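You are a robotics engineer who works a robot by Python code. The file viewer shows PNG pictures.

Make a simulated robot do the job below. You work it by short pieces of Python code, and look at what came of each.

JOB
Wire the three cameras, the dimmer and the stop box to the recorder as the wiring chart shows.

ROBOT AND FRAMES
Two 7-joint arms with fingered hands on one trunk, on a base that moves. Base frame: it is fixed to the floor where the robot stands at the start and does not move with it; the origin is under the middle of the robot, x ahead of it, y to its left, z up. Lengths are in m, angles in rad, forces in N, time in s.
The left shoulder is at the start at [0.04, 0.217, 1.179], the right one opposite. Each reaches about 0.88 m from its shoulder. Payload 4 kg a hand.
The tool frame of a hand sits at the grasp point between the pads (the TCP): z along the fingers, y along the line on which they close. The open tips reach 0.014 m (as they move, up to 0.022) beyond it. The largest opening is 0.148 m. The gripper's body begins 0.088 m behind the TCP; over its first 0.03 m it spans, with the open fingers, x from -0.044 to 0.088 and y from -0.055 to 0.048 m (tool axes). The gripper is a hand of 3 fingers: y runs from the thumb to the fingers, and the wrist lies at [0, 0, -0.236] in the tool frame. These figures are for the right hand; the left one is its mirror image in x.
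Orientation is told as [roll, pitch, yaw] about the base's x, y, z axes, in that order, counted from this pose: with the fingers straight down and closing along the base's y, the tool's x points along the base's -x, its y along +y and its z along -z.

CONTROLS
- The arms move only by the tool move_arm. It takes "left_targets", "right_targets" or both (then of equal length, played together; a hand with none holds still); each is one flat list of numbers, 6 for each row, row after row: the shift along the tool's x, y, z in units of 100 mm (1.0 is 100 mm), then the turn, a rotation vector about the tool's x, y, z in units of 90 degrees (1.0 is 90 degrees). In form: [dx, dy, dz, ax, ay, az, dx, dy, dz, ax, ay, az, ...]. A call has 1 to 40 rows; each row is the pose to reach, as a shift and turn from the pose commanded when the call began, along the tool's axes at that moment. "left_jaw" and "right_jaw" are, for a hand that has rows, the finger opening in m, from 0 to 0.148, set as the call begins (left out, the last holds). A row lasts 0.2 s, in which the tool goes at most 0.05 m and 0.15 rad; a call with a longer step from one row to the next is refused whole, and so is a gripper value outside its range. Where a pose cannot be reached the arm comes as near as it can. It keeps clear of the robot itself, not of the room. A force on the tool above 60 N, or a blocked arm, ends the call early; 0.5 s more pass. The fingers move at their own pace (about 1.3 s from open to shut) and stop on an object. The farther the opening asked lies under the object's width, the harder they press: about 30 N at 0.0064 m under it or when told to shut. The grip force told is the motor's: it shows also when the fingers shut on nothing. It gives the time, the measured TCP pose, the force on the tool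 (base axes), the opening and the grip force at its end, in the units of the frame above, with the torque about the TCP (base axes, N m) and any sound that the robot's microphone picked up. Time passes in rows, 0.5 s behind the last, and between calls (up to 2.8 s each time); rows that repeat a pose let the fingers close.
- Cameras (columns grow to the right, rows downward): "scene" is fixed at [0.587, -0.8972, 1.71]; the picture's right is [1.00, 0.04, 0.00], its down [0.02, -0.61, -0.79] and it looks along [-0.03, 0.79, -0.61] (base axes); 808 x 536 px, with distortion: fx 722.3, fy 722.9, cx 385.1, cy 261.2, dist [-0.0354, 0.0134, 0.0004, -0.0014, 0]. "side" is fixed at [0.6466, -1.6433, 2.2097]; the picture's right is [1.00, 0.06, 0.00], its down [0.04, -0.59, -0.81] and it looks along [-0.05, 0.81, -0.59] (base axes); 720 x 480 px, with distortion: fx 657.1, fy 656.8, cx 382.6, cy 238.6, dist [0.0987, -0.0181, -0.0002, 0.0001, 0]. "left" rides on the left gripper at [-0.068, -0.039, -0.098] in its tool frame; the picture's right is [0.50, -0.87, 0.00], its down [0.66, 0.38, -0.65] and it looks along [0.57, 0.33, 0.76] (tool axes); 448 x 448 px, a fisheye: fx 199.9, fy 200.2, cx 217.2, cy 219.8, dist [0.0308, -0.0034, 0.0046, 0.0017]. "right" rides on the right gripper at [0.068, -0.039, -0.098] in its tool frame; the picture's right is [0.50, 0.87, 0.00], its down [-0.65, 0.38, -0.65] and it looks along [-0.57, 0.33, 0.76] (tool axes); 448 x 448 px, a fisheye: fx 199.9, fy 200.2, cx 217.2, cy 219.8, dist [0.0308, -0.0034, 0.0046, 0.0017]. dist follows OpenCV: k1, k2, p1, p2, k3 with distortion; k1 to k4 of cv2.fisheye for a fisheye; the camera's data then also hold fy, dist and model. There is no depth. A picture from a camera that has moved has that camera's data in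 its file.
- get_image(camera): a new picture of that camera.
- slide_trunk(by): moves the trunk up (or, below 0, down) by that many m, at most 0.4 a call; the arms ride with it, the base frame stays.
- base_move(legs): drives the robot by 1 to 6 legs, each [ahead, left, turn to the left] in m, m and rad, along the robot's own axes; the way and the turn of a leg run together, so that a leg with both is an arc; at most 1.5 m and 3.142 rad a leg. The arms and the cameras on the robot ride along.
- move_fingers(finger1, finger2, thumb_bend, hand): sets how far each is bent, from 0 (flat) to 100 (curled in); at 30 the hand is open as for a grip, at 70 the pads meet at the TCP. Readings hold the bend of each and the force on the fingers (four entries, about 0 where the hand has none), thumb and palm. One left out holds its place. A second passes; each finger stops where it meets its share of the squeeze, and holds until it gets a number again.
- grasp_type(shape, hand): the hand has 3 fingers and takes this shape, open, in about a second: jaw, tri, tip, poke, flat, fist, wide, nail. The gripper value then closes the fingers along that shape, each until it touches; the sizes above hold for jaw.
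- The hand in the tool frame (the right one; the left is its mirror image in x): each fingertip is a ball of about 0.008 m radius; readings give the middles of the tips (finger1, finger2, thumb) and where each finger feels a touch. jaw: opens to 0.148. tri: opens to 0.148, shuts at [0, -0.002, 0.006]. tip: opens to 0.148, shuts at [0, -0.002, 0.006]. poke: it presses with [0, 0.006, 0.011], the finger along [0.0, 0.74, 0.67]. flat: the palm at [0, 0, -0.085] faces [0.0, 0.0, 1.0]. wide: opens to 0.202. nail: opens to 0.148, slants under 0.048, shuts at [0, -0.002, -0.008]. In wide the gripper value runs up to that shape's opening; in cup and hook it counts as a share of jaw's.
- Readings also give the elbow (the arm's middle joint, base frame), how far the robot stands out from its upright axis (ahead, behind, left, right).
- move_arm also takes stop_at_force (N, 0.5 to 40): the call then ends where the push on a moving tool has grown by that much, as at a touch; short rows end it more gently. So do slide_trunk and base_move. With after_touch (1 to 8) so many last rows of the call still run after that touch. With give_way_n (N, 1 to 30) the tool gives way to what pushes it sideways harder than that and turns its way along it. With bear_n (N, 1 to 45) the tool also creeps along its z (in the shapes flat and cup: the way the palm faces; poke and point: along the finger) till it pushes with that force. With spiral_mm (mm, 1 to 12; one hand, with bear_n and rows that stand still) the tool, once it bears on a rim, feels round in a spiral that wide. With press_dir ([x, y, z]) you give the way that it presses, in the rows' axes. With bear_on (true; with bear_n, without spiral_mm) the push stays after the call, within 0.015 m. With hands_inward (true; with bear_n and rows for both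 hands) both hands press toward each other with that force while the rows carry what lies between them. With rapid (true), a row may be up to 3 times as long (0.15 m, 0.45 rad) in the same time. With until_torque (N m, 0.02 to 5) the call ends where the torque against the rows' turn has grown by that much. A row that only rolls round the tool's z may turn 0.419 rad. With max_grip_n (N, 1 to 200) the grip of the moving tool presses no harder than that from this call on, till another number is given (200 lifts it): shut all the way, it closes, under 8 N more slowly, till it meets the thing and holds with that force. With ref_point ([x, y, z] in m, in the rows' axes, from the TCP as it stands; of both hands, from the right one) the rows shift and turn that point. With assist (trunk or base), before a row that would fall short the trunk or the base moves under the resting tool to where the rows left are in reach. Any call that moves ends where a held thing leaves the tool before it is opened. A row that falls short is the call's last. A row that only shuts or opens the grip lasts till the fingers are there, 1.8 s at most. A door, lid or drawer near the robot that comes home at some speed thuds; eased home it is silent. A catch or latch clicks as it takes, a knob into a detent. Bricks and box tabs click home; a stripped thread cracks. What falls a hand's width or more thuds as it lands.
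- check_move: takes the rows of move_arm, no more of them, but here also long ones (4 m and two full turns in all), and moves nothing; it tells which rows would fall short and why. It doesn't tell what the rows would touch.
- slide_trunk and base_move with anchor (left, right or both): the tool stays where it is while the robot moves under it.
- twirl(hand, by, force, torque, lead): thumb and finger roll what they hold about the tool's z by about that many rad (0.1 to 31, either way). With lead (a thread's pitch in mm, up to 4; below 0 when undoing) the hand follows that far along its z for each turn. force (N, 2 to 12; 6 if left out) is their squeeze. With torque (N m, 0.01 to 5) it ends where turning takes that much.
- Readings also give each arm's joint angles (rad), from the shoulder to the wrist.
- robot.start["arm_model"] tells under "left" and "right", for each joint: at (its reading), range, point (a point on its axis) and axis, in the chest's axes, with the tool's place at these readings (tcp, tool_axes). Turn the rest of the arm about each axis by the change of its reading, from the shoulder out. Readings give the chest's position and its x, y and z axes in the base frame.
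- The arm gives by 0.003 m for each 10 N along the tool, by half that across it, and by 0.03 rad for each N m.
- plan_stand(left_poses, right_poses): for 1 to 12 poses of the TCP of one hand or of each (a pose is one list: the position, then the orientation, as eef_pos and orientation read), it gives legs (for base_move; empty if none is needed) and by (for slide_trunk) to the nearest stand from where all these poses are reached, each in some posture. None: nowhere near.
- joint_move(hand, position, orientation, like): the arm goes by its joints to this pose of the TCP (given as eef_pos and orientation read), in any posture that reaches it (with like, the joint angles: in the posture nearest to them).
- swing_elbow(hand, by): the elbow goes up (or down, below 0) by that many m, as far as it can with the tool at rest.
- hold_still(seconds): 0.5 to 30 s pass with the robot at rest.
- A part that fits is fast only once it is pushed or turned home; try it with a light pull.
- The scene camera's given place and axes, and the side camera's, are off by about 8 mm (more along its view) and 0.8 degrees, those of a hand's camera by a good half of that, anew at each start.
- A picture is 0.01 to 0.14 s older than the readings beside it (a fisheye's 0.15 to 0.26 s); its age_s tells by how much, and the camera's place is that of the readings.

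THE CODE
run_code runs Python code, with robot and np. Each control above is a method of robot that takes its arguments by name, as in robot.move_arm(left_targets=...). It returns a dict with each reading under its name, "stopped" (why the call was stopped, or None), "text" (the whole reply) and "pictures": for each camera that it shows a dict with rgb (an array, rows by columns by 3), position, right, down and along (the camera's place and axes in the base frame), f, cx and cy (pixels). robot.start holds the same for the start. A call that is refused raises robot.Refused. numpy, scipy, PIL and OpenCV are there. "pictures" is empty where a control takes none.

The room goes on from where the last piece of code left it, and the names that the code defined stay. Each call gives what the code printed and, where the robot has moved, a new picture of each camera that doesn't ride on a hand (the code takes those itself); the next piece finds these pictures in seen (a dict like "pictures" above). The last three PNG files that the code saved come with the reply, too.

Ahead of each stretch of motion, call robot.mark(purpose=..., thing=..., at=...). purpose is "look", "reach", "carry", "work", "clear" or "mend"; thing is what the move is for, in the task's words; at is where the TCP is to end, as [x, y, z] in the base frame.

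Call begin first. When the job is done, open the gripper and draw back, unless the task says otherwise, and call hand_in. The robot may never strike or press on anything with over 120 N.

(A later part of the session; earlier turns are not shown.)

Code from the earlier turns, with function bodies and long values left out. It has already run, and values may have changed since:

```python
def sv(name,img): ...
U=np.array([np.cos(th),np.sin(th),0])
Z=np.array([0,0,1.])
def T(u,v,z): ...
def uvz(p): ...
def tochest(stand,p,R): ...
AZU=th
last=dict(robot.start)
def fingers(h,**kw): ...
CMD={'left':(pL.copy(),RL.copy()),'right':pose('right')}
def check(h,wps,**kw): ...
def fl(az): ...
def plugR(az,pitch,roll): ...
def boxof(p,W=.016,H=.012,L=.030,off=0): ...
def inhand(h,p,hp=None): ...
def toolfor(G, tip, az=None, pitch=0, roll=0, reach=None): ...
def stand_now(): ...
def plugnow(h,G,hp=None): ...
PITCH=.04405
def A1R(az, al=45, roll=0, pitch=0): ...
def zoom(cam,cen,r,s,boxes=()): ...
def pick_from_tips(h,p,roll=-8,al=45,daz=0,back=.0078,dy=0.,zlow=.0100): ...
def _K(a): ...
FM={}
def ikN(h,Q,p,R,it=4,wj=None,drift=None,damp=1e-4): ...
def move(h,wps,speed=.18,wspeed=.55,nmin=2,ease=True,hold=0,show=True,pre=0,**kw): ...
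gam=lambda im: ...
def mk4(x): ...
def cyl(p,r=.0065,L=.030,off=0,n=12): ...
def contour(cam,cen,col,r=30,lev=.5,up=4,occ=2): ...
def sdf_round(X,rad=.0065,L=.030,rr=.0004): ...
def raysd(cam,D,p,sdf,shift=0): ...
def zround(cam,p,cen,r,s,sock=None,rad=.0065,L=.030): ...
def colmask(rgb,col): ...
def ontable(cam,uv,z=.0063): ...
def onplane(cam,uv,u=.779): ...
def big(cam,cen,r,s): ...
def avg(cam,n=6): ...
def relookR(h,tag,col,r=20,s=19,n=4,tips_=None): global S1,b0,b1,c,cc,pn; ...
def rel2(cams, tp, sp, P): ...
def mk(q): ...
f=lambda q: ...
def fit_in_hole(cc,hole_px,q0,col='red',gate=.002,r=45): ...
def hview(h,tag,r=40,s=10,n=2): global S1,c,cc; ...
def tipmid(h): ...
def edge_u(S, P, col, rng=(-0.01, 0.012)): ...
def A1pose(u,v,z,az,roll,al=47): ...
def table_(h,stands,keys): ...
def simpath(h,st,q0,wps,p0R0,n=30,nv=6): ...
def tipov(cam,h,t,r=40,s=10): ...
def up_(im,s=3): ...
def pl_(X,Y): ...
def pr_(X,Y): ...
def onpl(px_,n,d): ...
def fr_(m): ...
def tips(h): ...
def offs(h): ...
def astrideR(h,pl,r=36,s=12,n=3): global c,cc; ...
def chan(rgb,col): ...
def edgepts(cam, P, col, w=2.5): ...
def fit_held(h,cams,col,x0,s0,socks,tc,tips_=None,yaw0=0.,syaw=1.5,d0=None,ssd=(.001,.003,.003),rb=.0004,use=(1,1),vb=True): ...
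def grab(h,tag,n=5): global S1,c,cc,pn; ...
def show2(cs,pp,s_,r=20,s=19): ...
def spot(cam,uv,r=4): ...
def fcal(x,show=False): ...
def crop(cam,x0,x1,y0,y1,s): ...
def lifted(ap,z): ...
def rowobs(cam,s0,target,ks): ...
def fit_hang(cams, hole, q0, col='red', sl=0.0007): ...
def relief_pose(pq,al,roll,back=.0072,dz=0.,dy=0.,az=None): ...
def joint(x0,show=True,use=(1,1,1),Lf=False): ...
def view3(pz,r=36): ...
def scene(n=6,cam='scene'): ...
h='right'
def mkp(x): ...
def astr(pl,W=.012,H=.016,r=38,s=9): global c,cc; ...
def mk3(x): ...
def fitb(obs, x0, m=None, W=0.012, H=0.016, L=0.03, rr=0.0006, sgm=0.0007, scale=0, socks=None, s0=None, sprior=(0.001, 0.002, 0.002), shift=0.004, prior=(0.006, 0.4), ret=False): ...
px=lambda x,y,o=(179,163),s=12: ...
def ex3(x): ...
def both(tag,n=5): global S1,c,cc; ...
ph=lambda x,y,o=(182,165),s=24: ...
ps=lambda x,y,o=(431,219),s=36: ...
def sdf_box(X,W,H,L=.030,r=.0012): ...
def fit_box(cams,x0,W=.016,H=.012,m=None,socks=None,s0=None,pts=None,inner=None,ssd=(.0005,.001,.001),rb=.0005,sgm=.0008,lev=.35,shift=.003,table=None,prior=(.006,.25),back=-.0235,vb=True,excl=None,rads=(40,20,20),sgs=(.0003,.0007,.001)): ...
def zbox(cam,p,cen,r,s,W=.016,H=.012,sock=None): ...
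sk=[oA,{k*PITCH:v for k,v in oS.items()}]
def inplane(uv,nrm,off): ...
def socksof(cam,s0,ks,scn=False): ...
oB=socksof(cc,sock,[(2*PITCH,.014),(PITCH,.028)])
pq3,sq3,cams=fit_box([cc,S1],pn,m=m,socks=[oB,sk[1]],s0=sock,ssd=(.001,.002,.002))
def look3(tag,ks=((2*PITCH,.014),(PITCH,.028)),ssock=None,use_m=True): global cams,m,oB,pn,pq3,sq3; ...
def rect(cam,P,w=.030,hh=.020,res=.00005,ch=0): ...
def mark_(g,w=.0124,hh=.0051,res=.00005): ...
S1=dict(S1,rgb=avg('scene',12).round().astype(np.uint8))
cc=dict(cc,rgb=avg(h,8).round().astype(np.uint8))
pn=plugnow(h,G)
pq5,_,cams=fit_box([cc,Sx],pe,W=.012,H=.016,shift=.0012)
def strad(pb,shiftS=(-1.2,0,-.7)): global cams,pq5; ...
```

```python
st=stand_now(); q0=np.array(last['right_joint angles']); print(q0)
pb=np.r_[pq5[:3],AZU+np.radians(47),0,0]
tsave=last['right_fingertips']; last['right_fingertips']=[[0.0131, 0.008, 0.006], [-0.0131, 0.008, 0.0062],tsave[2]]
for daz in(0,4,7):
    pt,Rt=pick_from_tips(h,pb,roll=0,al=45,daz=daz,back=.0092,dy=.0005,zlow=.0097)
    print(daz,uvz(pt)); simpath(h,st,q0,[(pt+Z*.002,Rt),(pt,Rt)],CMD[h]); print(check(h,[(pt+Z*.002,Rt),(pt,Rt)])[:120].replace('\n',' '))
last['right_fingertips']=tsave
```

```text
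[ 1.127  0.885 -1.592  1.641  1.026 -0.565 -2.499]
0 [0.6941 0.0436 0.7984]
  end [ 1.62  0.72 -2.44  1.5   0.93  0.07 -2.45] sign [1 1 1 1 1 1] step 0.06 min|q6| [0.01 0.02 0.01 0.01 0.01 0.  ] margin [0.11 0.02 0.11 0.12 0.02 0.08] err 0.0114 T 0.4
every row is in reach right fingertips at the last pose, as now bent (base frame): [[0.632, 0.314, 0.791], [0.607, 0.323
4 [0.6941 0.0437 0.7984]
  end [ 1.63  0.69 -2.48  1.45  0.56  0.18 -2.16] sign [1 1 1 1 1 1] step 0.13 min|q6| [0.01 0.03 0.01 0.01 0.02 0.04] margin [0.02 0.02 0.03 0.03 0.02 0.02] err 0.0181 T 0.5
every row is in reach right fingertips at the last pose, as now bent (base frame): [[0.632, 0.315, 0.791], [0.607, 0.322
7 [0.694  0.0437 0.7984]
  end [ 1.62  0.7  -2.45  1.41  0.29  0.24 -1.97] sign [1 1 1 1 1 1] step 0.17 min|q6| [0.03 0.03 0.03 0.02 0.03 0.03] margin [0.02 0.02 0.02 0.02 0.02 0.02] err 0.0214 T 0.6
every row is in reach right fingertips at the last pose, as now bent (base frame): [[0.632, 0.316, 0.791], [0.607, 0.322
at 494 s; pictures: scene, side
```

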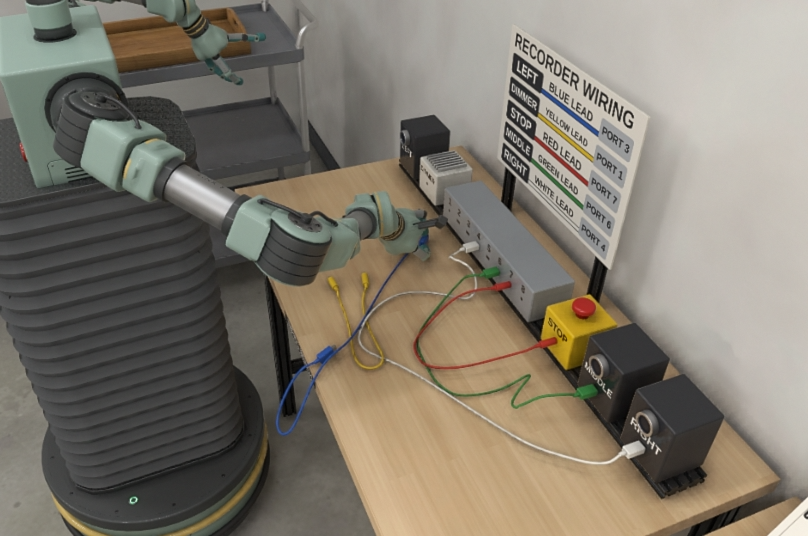

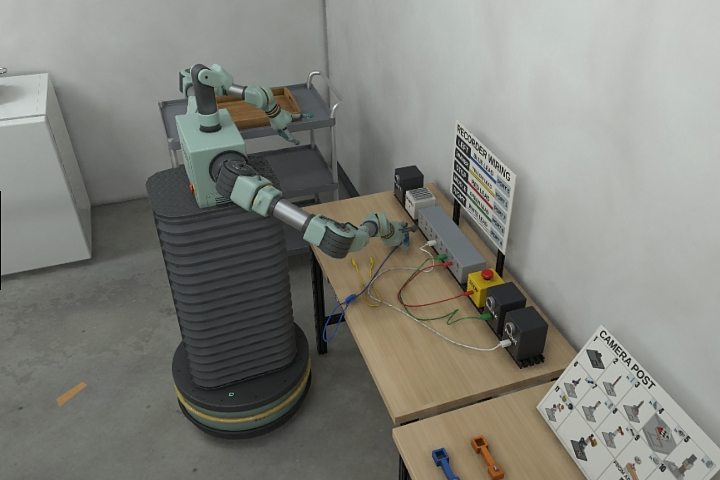

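```python
print('elbow',uvz(last['right_elbow']))
pt,Rt=A1pose(.6941,.0436,.790,51,0,45)
rng=np.random.default_rng(0); n=300; rg=FM[h]['rg']; Q=np.tile(q0,(n,1))+rng.normal(0,.45,(n,7))
pc,Rc=tochest(st,pt,Rt)
for _ in range(14): Q,e=ikN(h,Q,np.tile(pc,(n,1)),np.tile(Rc,(n,1,1)),5)
Q=Q[(e<1e-3)&(Q[:,5]<0)]; Q=Q[np.argsort(Q[:,2])]
for q in Q[::max(1,len(Q)//14)]: print(q.round(2))
```

```text
elbow [ 0.3593 -0.2239  1.0682]
at 494 s; pictures: none, as the robot has not moved
```

```python
p0,R0c=CMD[h]; f_,l_=fl(AZU+np.radians(39))
r=move(h,[(p0+Z*.0016+l_*.002,R0c),(p0+Z*.0014+l_*.0075,R0c)],speed=.012,hold=4); print(uvz(last['right_mean force']).round(1)); tips(h); print(last['right_fingertips'])
```

```text
t 495.9 right uvz [0.6858 0.0514 0.7985] F [-0.8  0.1  0.8] w 0.0201 gf 0.0 q [ 1.12  0.88 -1.58  1.67  1.   -0.59 -2.46]
  rows 8 err mm [ 0.2  0.9 -0.8] rot [-0.001 -0.002 -0.005]
[-0.2 -0.1 -0.1]
bend [66.0, 66.0, 61.0] rho [0.0152 0.0153 0.0247] z [0.0047 0.0063 0.0058] ff [0.1, 0.2, 0.0, 0.0, 0.1, 0.0] sep 26.5 touch None
[[0.013, 0.0079, 0.0047], [-0.0134, 0.0073, 0.0063], [-0.0001, -0.0247, 0.0058]]
at 496 s; pictures: scene, side
```

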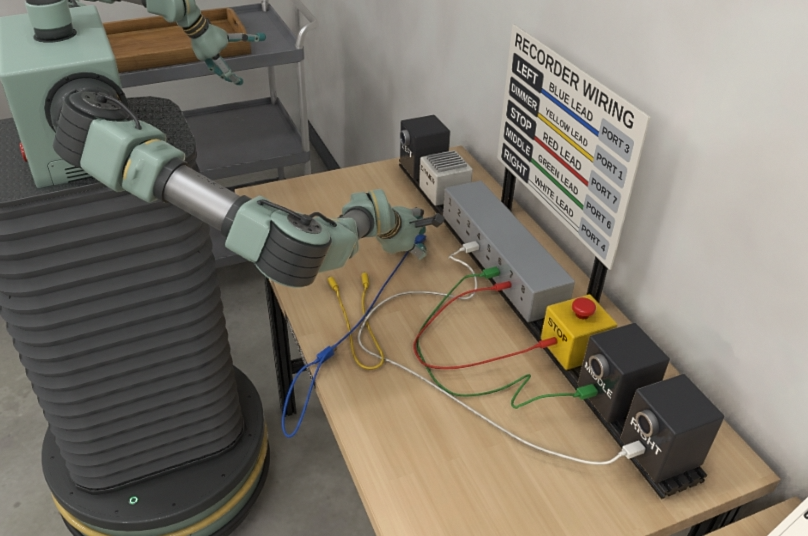

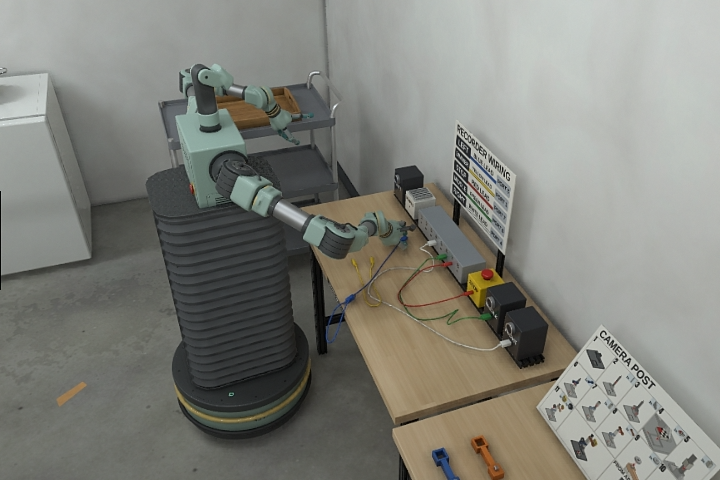

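```python
strad(np.r_[T(.7105,.061,.7865),AZU+np.radians(38),0,0],shiftS=(0.5,0,-.8))
```

```text
centre [0.7082 0.0629 0.7819] az 34.5 pitch 0.9 roll 2.1 sd [5.6 4.1 5.9] bias [-0.07 -0.13] pts [20, 3] rms 0.43 pinch None shift [-0.3 -0.3 -0.4]
lowest 0.7735031681550347
crop origin 182 154 scale 9 size 684 
crop origin 400 224 scale 18 size 684 
[[-27.7 -10.5   8.5]
 [-26.6  15.9   7.8]
 [ -4.1   3.   30.8]]
at 496 s; pictures: a.png
```

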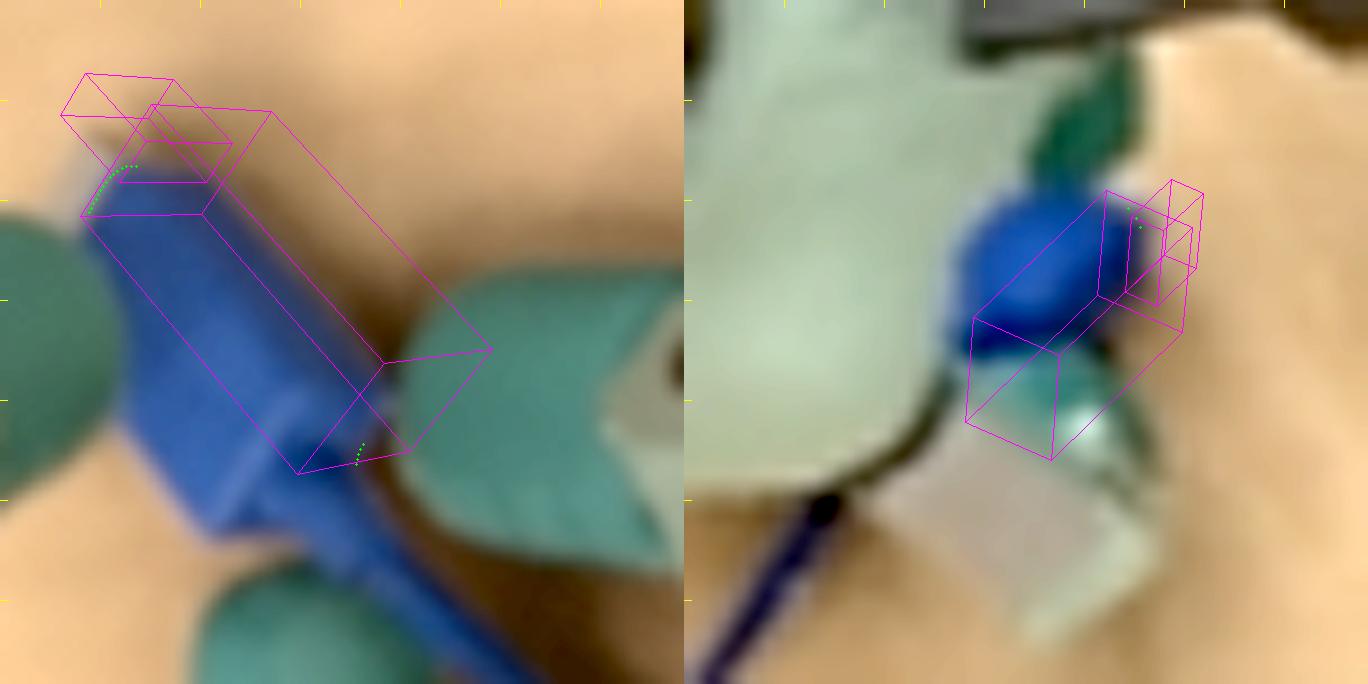

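```python
def stradF(pb,shiftS=(.5,0,-.8),table=None,r=40,shift=.0015):
    global pq5,cams
    both('strad',6); Sx=dict(S1,position=S1['position']-np.array(shiftS)/1000)
    pq5,_,cams=fit_box([cc,Sx],pb,shift=shift,prior=(.008,.12),table=table)
    pq5,_,cams=fit_box([cc,Sx],pq5,shift=shift,prior=(.008,.12),table=table)
    print('lowest',boxof(pq5)[:,2].min())
    cen=pq5[:3]-.004*fl(pq5[3])[0]
    sv('a.png',np.hstack([zbox(cams[0],pq5,cen,r,int(340/r)),zbox(cams[1],pq5,cen,r//2,2*int(340/r))]))
    pt,Rt=CMD[h]; print(((pt+np.array(last['right_fingertips'])@Rt.T-pq5[:3])@plugR(pq5[3],0,0)*1e3).round(1))
stradF(np.r_[T(.7035,.066,.785),AZU+np.radians(36),0,0])
```

```text
centre [0.7043 0.0713 0.7834] az 38.4 pitch -8.4 roll 3.0 sd [1.6 2.4 2.9] bias [ 0.14 -0.03] pts [127, 12] rms 0.22 pinch None shift [-0.   0.1  0.1]
centre [0.7043 0.0717 0.7829] az 38.5 pitch -8.5 roll 3.2 sd [1.6 2.2 2.9] bias [ 0.19 -0.01] pts [126, 12] rms 0.17 pinch None shift [0.1 0.1 0.1]
lowest 0.7743366402006934
crop origin 168 156 scale 8 size 640 
crop origin 397 220 scale 16 size 640 
[[-30.8 -17.8   7.5]
 [-27.8   8.5   6.8]
 [ -6.3  -6.   29.8]]
at 496 s; pictures: a.png
```

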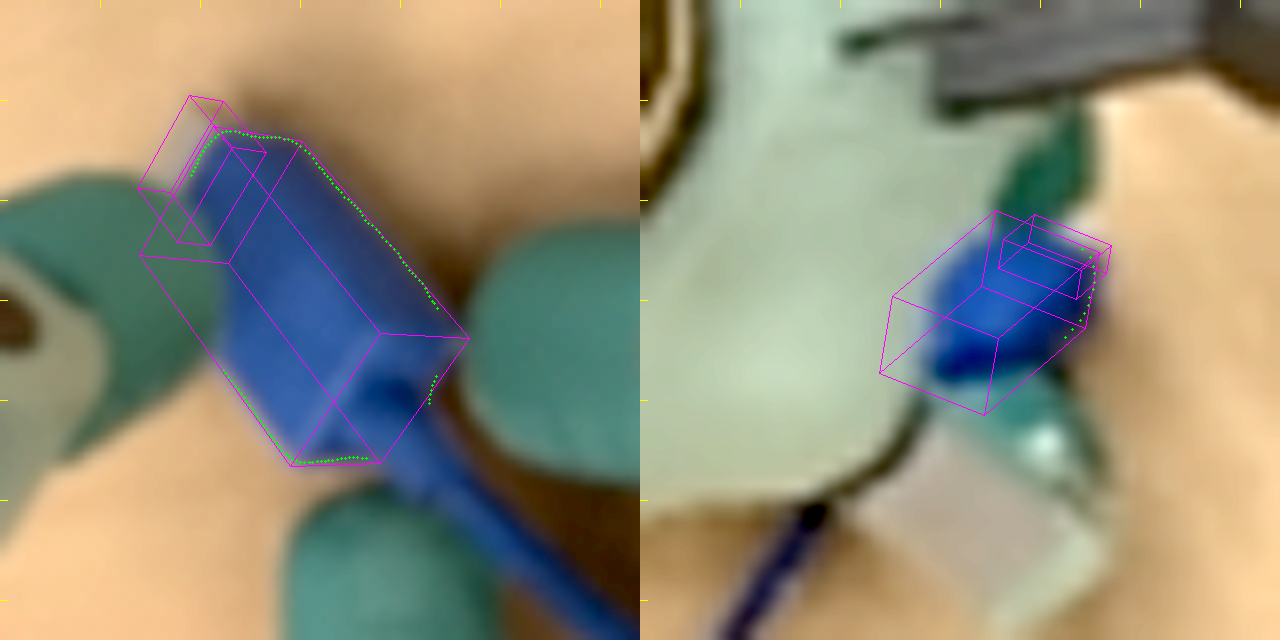

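```python
fingers(h,finger1=62,finger2=62,thumb_bend=11); print(last['right_fingertips'],uvz(last['right_contact_force']))
```

```text
bend [61.0, 61.0, 39.0] rho [0.0242 0.0238 0.0746] z [0.0066 0.007  0.0036] ff [2.4, 2.4, 0.0, 0.0, 0.0, 0.1] sep 42.2 touch [[0.0181, 0.0151, 0.016], [-0.0192, 0.0162, 0.0151], None]
[[0.0211, 0.0118, 0.0066], [-0.0211, 0.0111, 0.007], [0.0, -0.0746, 0.0036]] [-0.4866 -0.1151  4.2   ]
at 498 s; pictures: scene, side
```

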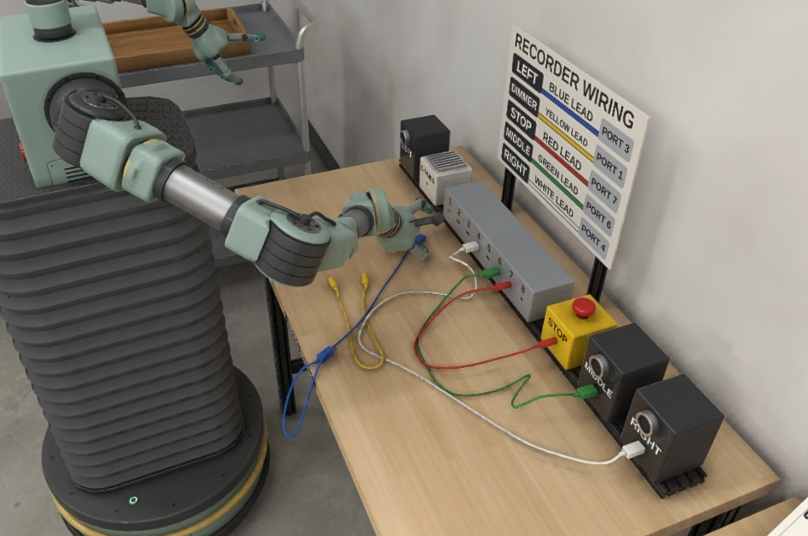

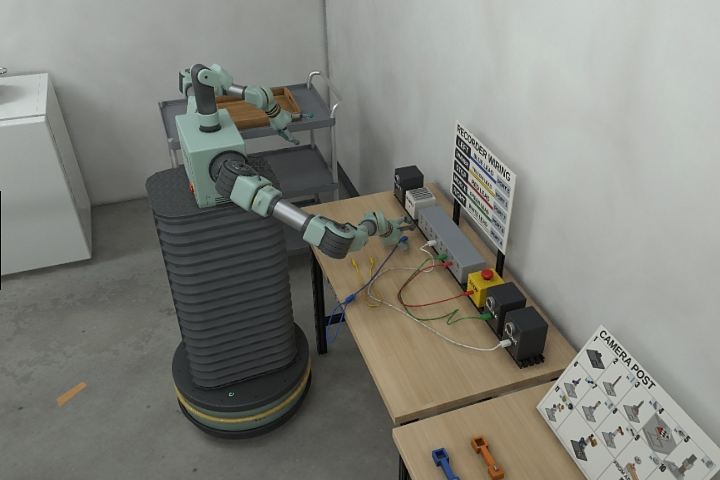

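```python
stradF(np.r_[T(.7045,.070,.7845),AZU+np.radians(37),0,0])
pq6=fit_box([cc],np.r_[pq5[:4],0,0],prior=(.008,.03),table=.7785)[0]
```

```text
centre [0.7033 0.068  0.7847] az 37.8 pitch -9.7 roll -0.2 sd [1.1 1.4 2. ] bias [-0.17 -0.42] pts [192, 32] rms 0.24 pinch None shift [-0.1  0.6  0.9]
centre [0.7032 0.0661 0.7868] az 38.9 pitch -11.2 roll 0.4 sd [1.1 1.3 1.9] bias [-0.32 -0.47] pts [193, 32] rms 0.22 pinch None shift [-0.5  0.4  0.5]
lowest 0.7779780287816415
crop origin 170 156 scale 8 size 640 
crop origin 398 220 scale 16 size 640 
[[-28.4 -22.   -0.5]
 [-25.1  20.1  -0.3]
 [ 31.7  -4.4  62.7]]
centre [0.7031 0.0662 0.7868] az 38.2 pitch -9.8 roll 0.0 sd [0.9 1.2 1.3] bias [-0.37] pts [193] rms 0.46 pinch None shift []
at 498 s; pictures: a.png
```

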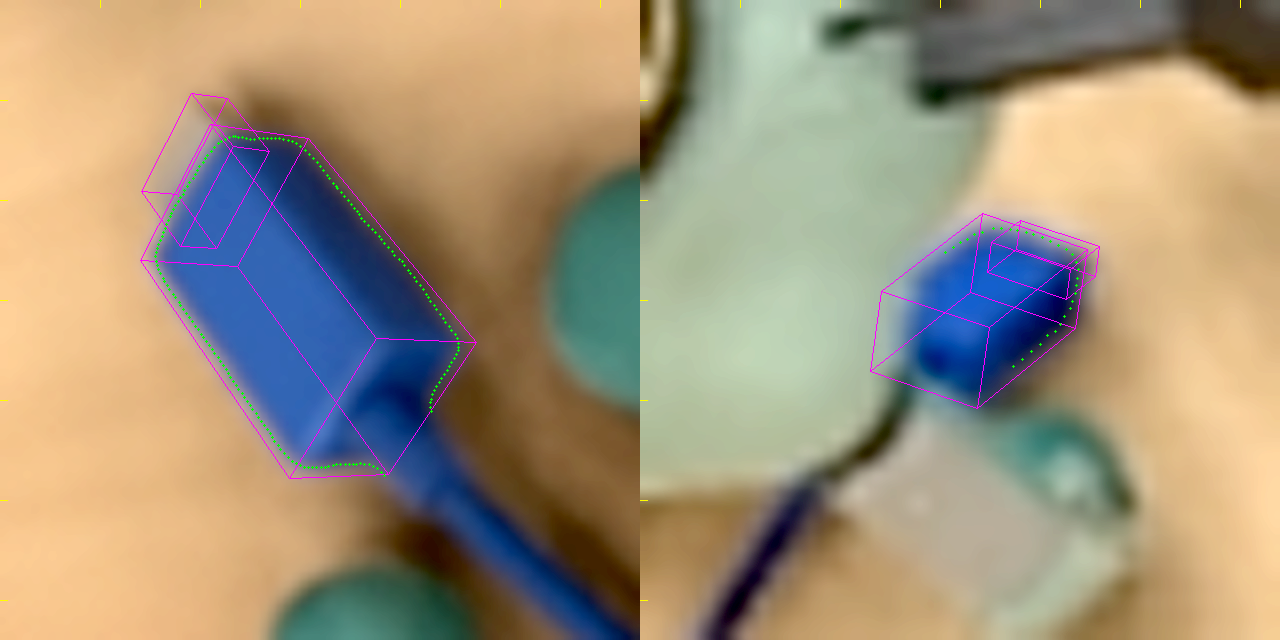

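```python
pb=np.r_[T(.7032,.0663,.7867),AZU+np.radians(38.4),np.radians(-10.4),0]
st=stand_now(); q0=np.array(last['right_joint angles'])
for az_,al_ in((35.5,45),(36,42),(38,43)):
    Rt=A1R(az_,al_,0); P=pb[:3]+plugR(*pb[3:])@np.array([-.0243,.0006,.0004]); pt=P-Rt@np.array([0,.0068,.006])
    print(az_,al_,uvz(pt),uvz(CMD[h][0])); simpath(h,st,q0,[(pt,Rt)],CMD[h])
```

```text
35.5 45 [0.6846 0.0523 0.8005] [0.6856 0.0505 0.7993]
  end [ 1.21  0.88 -1.72  1.68  0.93 -0.54 -2.35] sign [-1 -1 -1 -1 -1 -1] step 0.01 min|q6| [0.54 0.6  0.47 0.59 0.59 0.44] margin [0.54 0.34 0.55 0.54 0.44 0.55] err 0.0000 T 0.0
36 42 [0.685  0.0526 0.8005] [0.6856 0.0505 0.7993]
  end [ 1.27  0.86 -1.77  1.66  1.04 -0.57 -2.41] sign [-1 -1 -1 -1 -1 -1] step 0.01 min|q6| [0.57 0.6  0.5  0.59 0.59 0.46] margin [0.54 0.33 0.55 0.52 0.41 0.55] err 0.0000 T 0.1
38 43 [0.6848 0.0525 0.8005] [0.6856 0.0505 0.7993]
  end [ 1.31  0.86 -1.84  1.65  1.05 -0.48 -2.46] sign [-1 -1 -1 -1 -1 -1] step 0.01 min|q6| [0.48 0.6  0.43 0.53 0.59 0.4 ] margin [0.54 0.27 0.55 0.49 0.35 0.55] err 0.0000 T 0.1
at 498 s; pictures: none, as the robot has not moved
```

```python
Rt=A1R(37,43,0); P=pb[:3]+plugR(*pb[3:])@np.array([-.0243,.0006,.0004]); pt=P-Rt@np.array([0,.0068,.006])
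r=move(h,[(pt,Rt)],speed=.01,wspeed=.15,hold=1)
fingers(h,finger1=66,finger2=66); print(last['right_fingertips'],uvz(last['right_contact_force']))
```

```text
t 498.6 right uvz [0.6849 0.0543 0.8003] F [-0.2 -0.   0. ] w 0.0902 gf 0.3 q [ 1.15  0.88 -1.61  1.66  1.06 -0.6  -2.5 ]
STOPPED: stopped in row 3 (right hand): the held thing left the tool; the commanded pose is now the measured one
  rows 3 err mm [ 0.   1.8 -0.2] rot [ 0.009 -0.002 -0.013]
bend [66.0, 67.0, 13.0] rho [0.0147 0.016  0.1091] z [ 0.006   0.0055 -0.0103] ff [0.0, 0.1, 0.0, 0.1, 0.0, 0.1] sep 27.1 touch None
[[0.0132, 0.0064, 0.006], [-0.0138, 0.0081, 0.0055], [0.0001, -0.1091, -0.0103]] [ 0.3667 -0.1599  0.2   ]
at 500 s; pictures: scene, side
```

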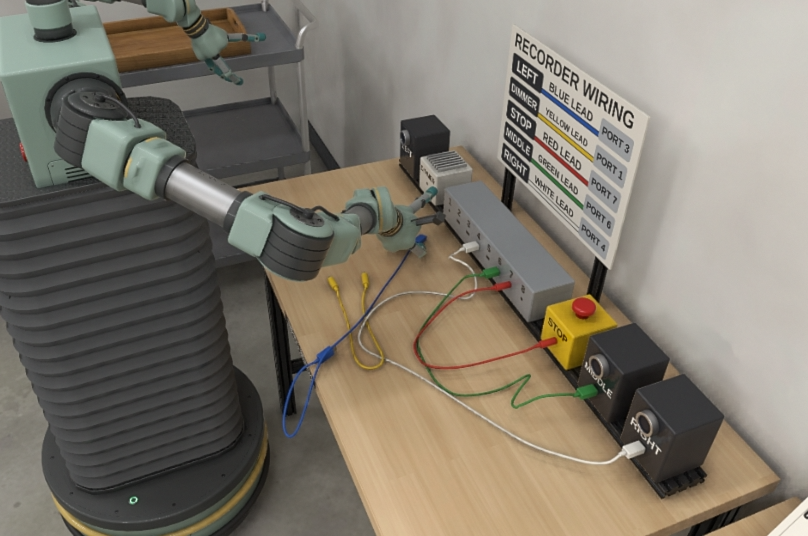

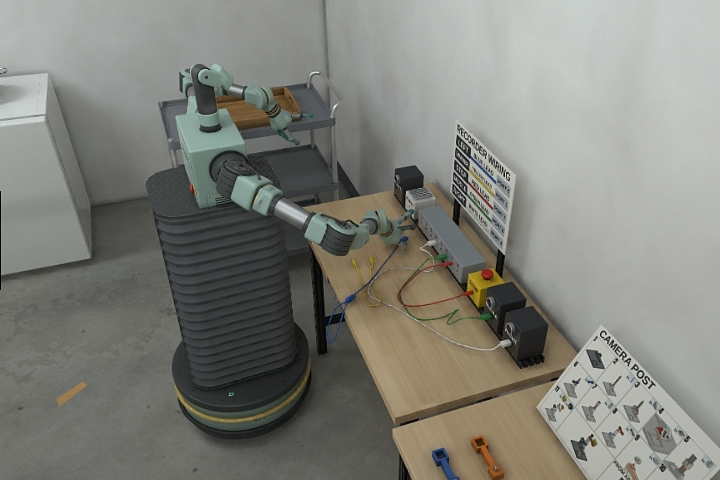

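```python
stradF(pb)
pt,Rt=CMD[h]; print('in plug axes',((pt+np.array(last['right_fingertips'])[:2]@Rt.T-pq5[:3])@plugR(*pq5[3:])*1e3).round(1))
```

```text
centre [0.7049 0.0705 0.7855] az 38.4 pitch -10.0 roll 1.0 sd [1.3 1.7 2.2] bias [ 0.02 -0.59] pts [166, 31] rms 0.21 pinch None shift [ 1.3 -0.8 -1.3]
centre [0.705  0.0707 0.7852] az 38.4 pitch -9.8 roll 1.1 sd [1.3 1.8 2.2] bias [ 0.05 -0.58] pts [167, 31] rms 0.21 pinch None shift [ 1.4 -0.8 -1.2]
lowest 0.7766169719243119
crop origin 170 152 scale 8 size 640 
crop origin 399 220 scale 16 size 640 
[[-27.  -13.6   6.3]
 [-27.5  13.5   5.5]
 [ 46.   -3.5  97.6]]
in plug axes [[-27.6 -13.5   1.8]
 [-28.1  13.5   0.5]]
at 500 s; pictures: a.png
```

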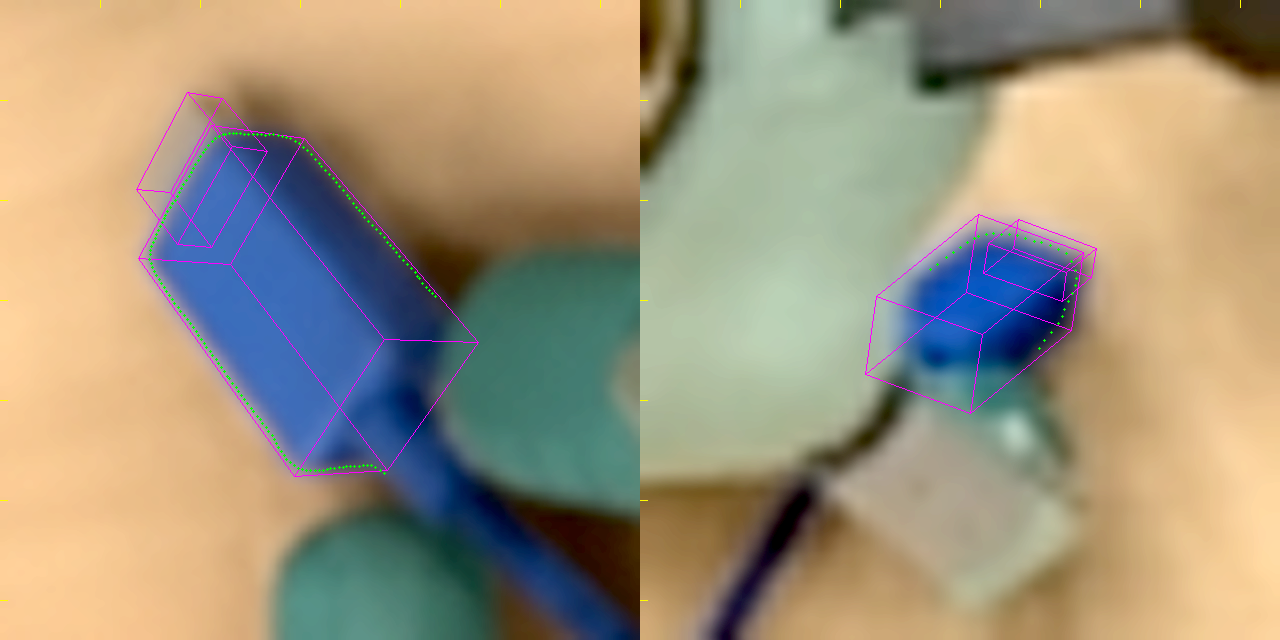

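```python
p0,R0c=CMD[h]; Rp=plugR(*pq5[3:])
r=move(h,[(p0+Rp@np.array([.0023,.0005,-.0005]),R0c)],speed=.008,hold=3); print(uvz(last['right_mean force']).round(1)); tips(h)
if last['right_touch'] is None or max(last['right_finger forces'][:2])<.3:
    fingers(h,finger1=71,finger2=71); offs(h)
```

```text
t 501.0 right uvz [0.6871 0.0559 0.8002] F [-0.1  0.6 -0.5] w 0.1032 gf 0.1 q [ 1.16  0.87 -1.62  1.65  1.08 -0.6  -2.52]
  rows 5 err mm [ 0.8 -0.1  0.8] rot [-0.001  0.001  0.005]
[ 0.   0.1 -0.2]
bend [67.0, 66.0, 13.0] rho [0.0147 0.0149 0.1091] z [ 0.006   0.0063 -0.0103] ff [0.1, 0.1, 0.0, 0.0, 0.0, 0.0] sep 26.3 touch None
bend [69.0, 69.0, 13.0] rho [0.0097 0.0099 0.1091] z [ 0.0069  0.0082 -0.0103] ff [5.7, 5.3, 0.1, 0.0, 0.0, 0.1] sep 17.7 touch [[0.0035, 0.0044, 0.0094], [-0.0029, 0.0043, 0.0088], None]
tips [[8.7, 4.4, 6.9], [-9.0, 4.2, 8.2]] touch-centre [0.5 0.  1.6] below axis 1.1 F [-0.2 -0.1 -0.9]
at 502 s; pictures: scene, side
```

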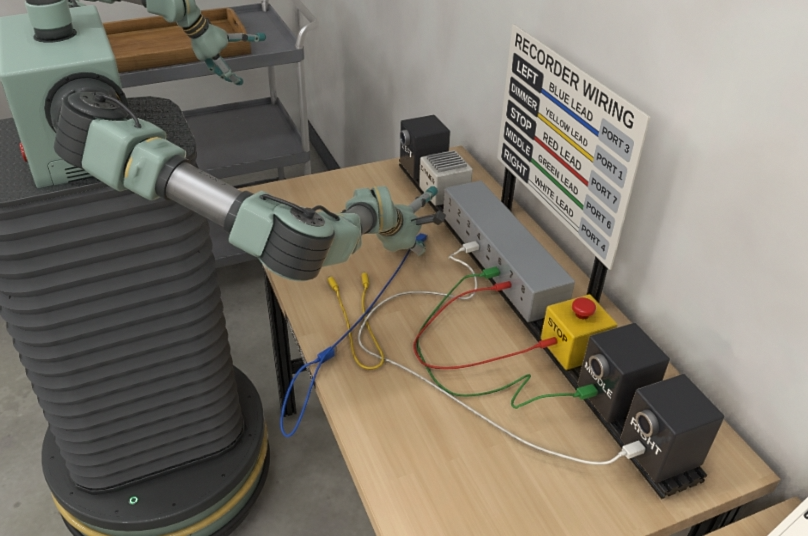

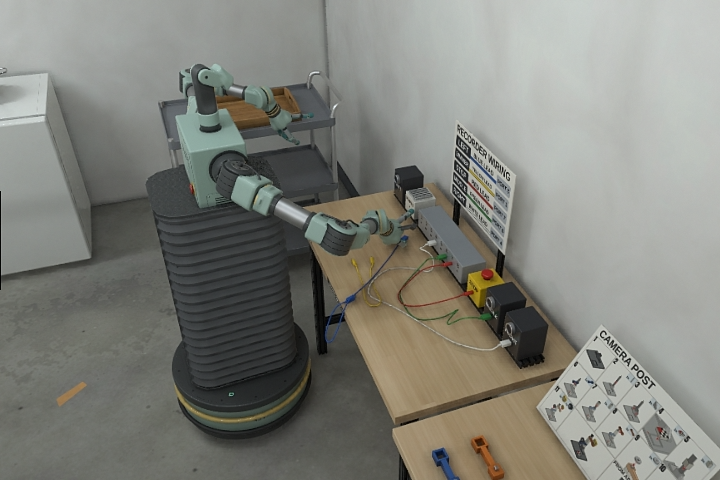

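```python
stradF(pq5)
pt,Rt=CMD[h]; print('in plug axes',((pt+np.array(last['right_fingertips'])[:2]@Rt.T-pq5[:3])@plugR(*pq5[3:])*1e3).round(1))
```

```text
centre [0.707  0.0735 0.7846] az 37.2 pitch -8.4 roll -0.2 sd [1.6 2.1 2.4] bias [ 0.02 -0.56] pts [140, 30] rms 0.18 pinch None shift [ 1.1 -0.7 -1. ]
centre [0.7071 0.0742 0.7838] az 36.9 pitch -7.9 roll -1.1 sd [1.7 2.2 2.3] bias [ 0.08 -0.47] pts [139, 30] rms 0.17 pinch None shift [ 1.1 -0.6 -0.9]
lowest 0.7756424163613121
crop origin 169 152 scale 8 size 640 
crop origin 399 219 scale 16 size 640 
[[-26.1 -10.8   7.6]
 [-24.8   6.9   6.8]
 [ 44.5  -3.2  98.2]]
in plug axes [[-26.9 -10.8   3.7]
 [-25.6   6.9   3.5]]
at 502 s; pictures: a.png
```

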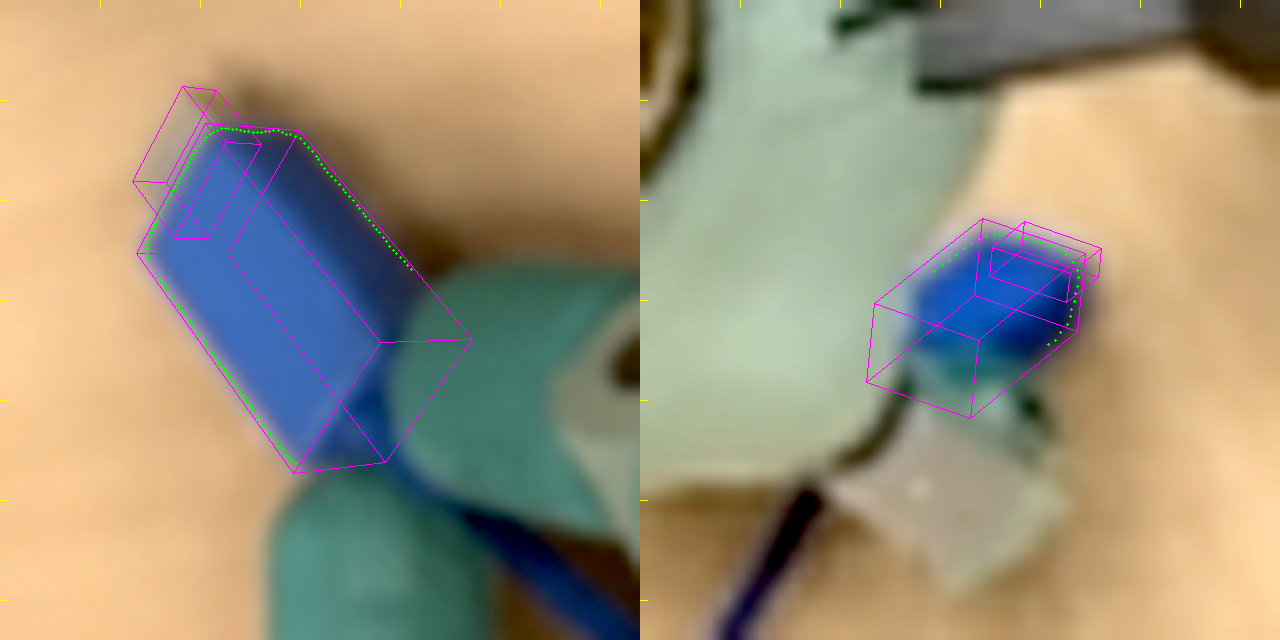

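```python
def mtouch():
    pt,Rt=CMD[h]; tc=np.mean(last['right_touch'][:2],0); tm=np.array(last['right_fingertips'])[:2].mean(0)
    return pt+Rt@np.array([.5*(tc[0]+tm[0]),tc[1],tc[2]])
pt,Rt=CMD[h]; Rp=plugR(*pq5[3:]); mc=mtouch()-Rp@np.array([0,.0006,.0008])
pq7=fit_box([cc],pq5,m=mc,sgm=.0005)[0]
G=inhand(h,pq7); Rg=G[1]; print('alpha %.0f'%np.degrees(np.arctan2(Rg[2,0],-Rg[1,0])),'yaw %.0f'%np.degrees(np.arcsin(-Rg[0,0])))
sock=T(.7808,-.0060,.8332)
st=stand_now(); q0=np.array(last['right_joint angles'])
w=[(pt+T(-.001,-.002,.018),Rt),toolfor(G,sock+T(-.036,.014,.004),az=AZU+np.radians(10),pitch=np.radians(-2)),toolfor(G,sock-.016*U)]
print([uvz(p).round(3) for p,R in w]); simpath(h,st,q0,w,CMD[h])
p_,R_=toolfor(G,sock+.009*U); print('thumb at the end',uvz(p_+R_@np.array([0,-.109,-.0103])),'f1 joints',uvz(p_+R_@np.array([.030,.016,-.004])),uvz(p_+R_@np.array([.044,.024,-.038])))
```

```text
centre [0.7068 0.0722 0.7861] az 37.7 pitch -8.1 roll -0.5 sd [1.5 2.  2.6] bias [-0.07] pts [139] rms 0.21 pinch [-23.3  -1.   -0.3] shift []
alpha 52 yaw 1
[array([0.685, 0.054, 0.817]), array([ 0.694, -0.001,  0.849]), array([ 0.713, -0.006,  0.843])]
  end [ 0.95  0.85 -1.29  1.82  0.63 -1.25 -1.52] sign [-1 -1 -1 -1 -1 -1] step 0.04 min|q6| [0.6  0.6  0.6  0.6  0.6  0.59] margin [0.49 0.46 0.49 0.49 0.48 0.49] err 0.0000 T 1.3
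thumb at the end [ 0.7977 -0.0091  0.9345] f1 joints [ 0.7243 -0.0359  0.8323] [ 0.6923 -0.0493  0.8469]
at 502 s; pictures: none, as the robot has not moved
```

```python
robot.mark(purpose='carry',thing='blue lead plug to port 3',at=[float(a) for a in w[-1][0]])
r=move(h,w,speed=.07,wspeed=.4,hold=3); tips(h); offs(h)
```

```text
t 505.1 right uvz [ 0.7141 -0.0064  0.8441] F [ 0.7 -0.6 -0.1] w 0.1001 gf 5.8 q [ 0.97  0.85 -1.32  1.82  0.62 -1.24 -1.5 ]
  rows 13 err mm [ 1.  -0.   1.3] rot [-0.003 -0.007  0.003]
bend [68.0, 69.0, 14.0] rho [0.0097 0.0092 0.1091] z [ 0.0069  0.0068 -0.0103] ff [5.8, 5.6, 0.0, 0.1, 0.1, 0.0] sep 16.9 touch [[0.004, 0.0048, 0.0075], [-0.0031, 0.0042, 0.0087], None]
tips [[8.7, 4.4, 6.9], [-8.2, 4.2, 6.8]] touch-centre [0.2 0.2 1.2] below axis 1.0 F [ 0.7 -0.6 -0.1]
at 505 s; pictures: scene, side
```

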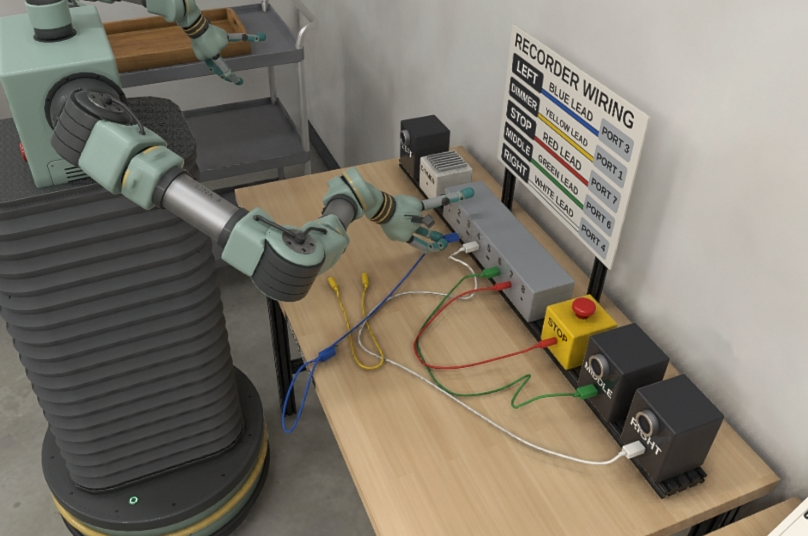

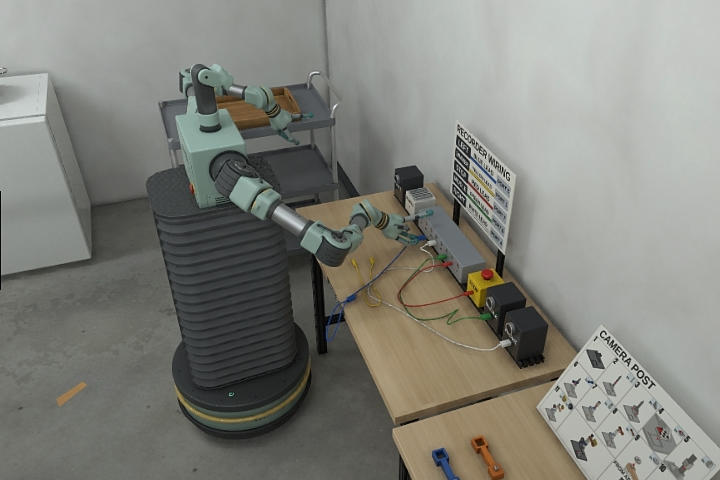

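```python
def lookF(tag,ks,ssock,use_m=True,rc=.014,ssd=(.001,.002,.002),framed=False,r=30,pts=None):
    global pn,pq3,sq3,cams,oB
    both(tag,8); pn=plugnow(h,G)
    oB=socksof(cc,sock,ks) if not framed else ks(cc)
    mc=mtouch()-plugR(*pn[3:])@np.array([0,.0006,.0008]) if use_m else None
    pq3,sq3,cams=fit_box([cc,S1],pn,m=mc,socks=[oB,ssock],s0=sock,ssd=ssd,sgm=.0006,pts=pts)
    cen=sq3-rc*U; s=int(330/r)
    sv('a.png',np.vstack([np.hstack([zbox(cams[0],pq3,cen,r,s,sock=sq3),zbox(cams[1],pq3,cen,r//2,2*s,sock=sq3)]),np.hstack([gam(zoom(cams[0],cen,r,s)),gam(zoom(cams[1],cen,r//2,2*s))])]))
lookF('p3 pre2',[(2*PITCH,.014),(PITCH,.028),(0,.028),(-2*PITCH,.028)],sk[1],rc=.022)
print('hand ray',uvz((sq3-cc['position'])/np.linalg.norm(sq3-cc['position'])).round(2))
```

```text
0.088 [150.06 228.14] [-0.   3.8 -0.8] [0.0061 0.0057]
0.044 [162.81 198.67] [-0.   3.7 -1.1] [0.0124 0.0055]
0 [180.45 161.01] [-0.   3.7 -1.2] [0.0124 0.0054]
-0.088 [234.04  64.77] [ 0.   3.2 -1.8] [0.0128 0.0052]
centre [ 0.7395 -0.0069  0.8335] az -1.2 pitch -0.1 roll -1.1 sd [1.4 1.6 2.3] bias [0.11 0.07] pts [156, 62] rms 0.32 pinch [-22.9  -0.8  -0.2] shift [ 0.2 -1.  -1.6]
  tip-sock [-16.8  -4.8   1.1] sd [0.8 0.9 1.2] sock [ 0.7803 -0.0026  0.8323]
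crop origin 163 147 scale 11 size 660 
crop origin 443 220 scale 22 size 660 
crop origin 163 147 scale 11 size 660 
crop origin 443 220 scale 22 size 660 
hand ray [ 0.69  0.42 -0.59]
at 505 s; pictures: a.png
```

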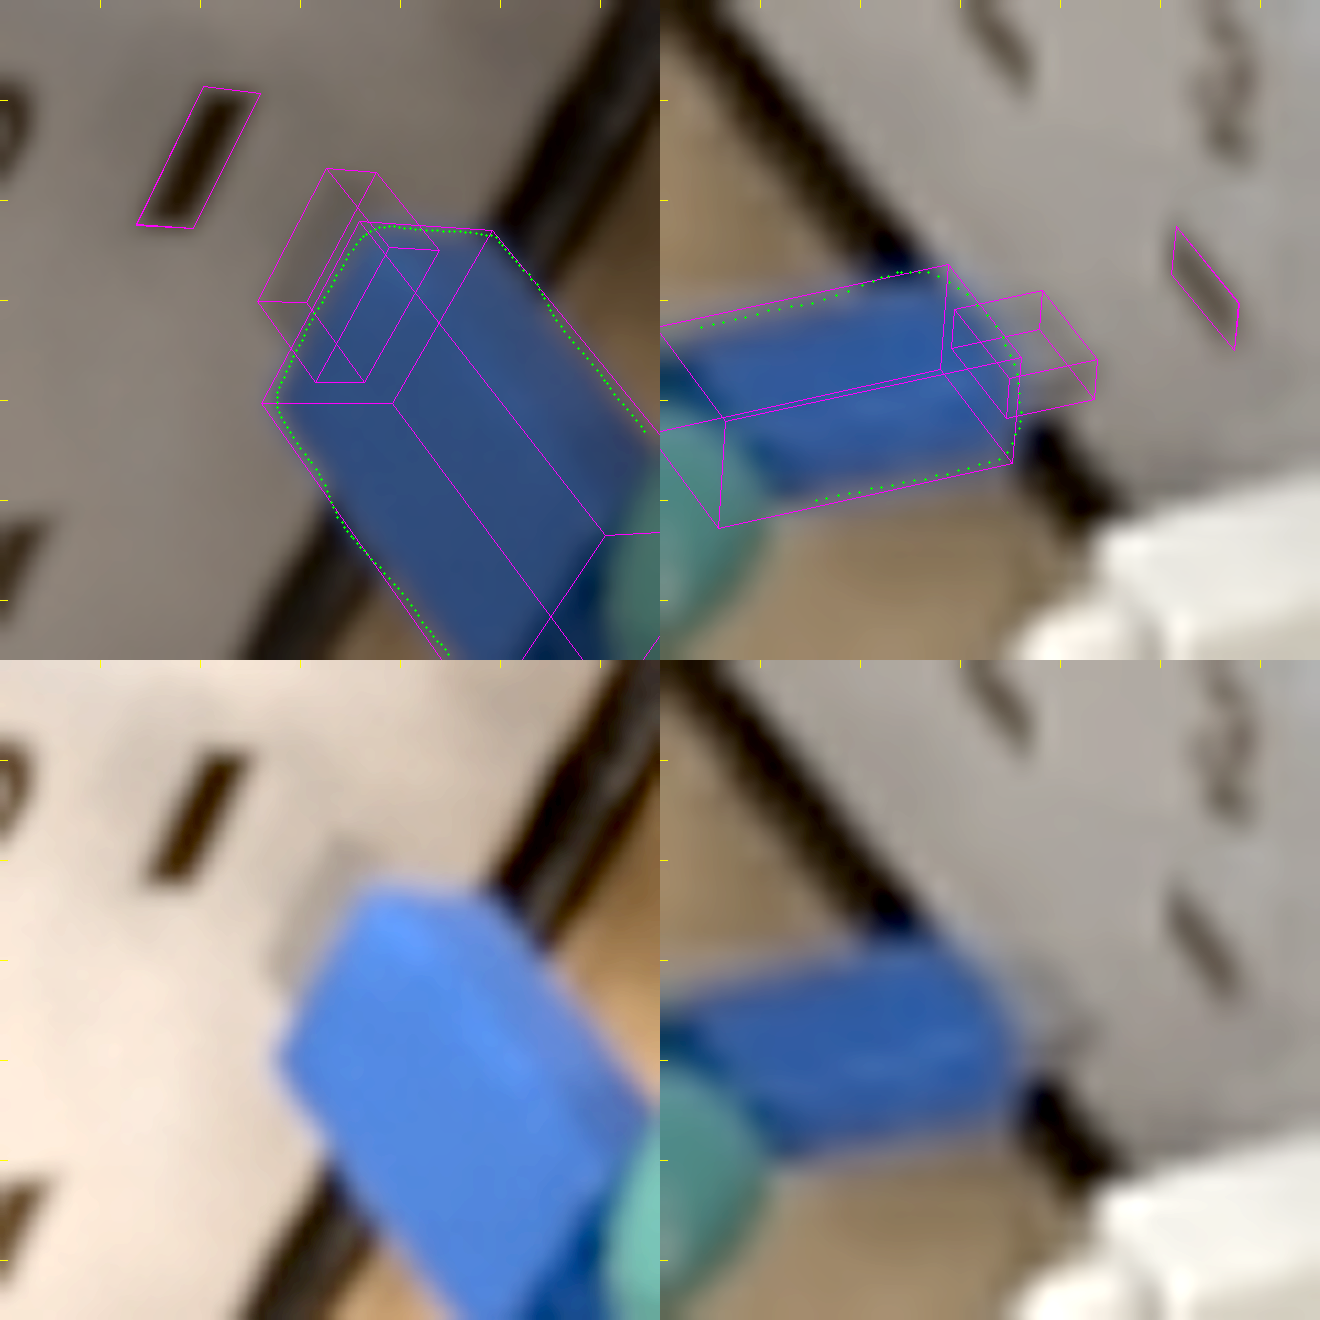

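```python
sock=sq3.copy(); G=inhand(h,pq3)
w=[toolfor(G,sock-.009*U),toolfor(G,sock-.003*U)]
r=move(h,w,speed=.02,wspeed=.1,hold=3); tips(h); offs(h)
```

```text
t 506.7 right uvz [ 0.7273 -0.0022  0.8423] F [0.4 0.  0. ] w 0.1002 gf 6.2 q [ 0.98  0.83 -1.33  1.76  0.61 -1.16 -1.54]
  rows 7 err mm [0.4 0.6 0.8] rot [-0.005 -0.01   0.003]
bend [68.0, 69.0, 14.0] rho [0.0097 0.0092 0.1091] z [ 0.0069  0.0068 -0.0103] ff [5.8, 5.7, 0.0, 0.1, 0.1, 0.0] sep 16.9 touch [[0.0036, 0.0053, 0.0085], [-0.0036, 0.0046, 0.0096], None]
tips [[8.7, 4.4, 6.9], [-8.2, 4.2, 6.8]] touch-centre [-0.2  0.6  2.2] below axis 2.0 F [0.4 0.  0. ]
at 507 s; pictures: scene, side
```

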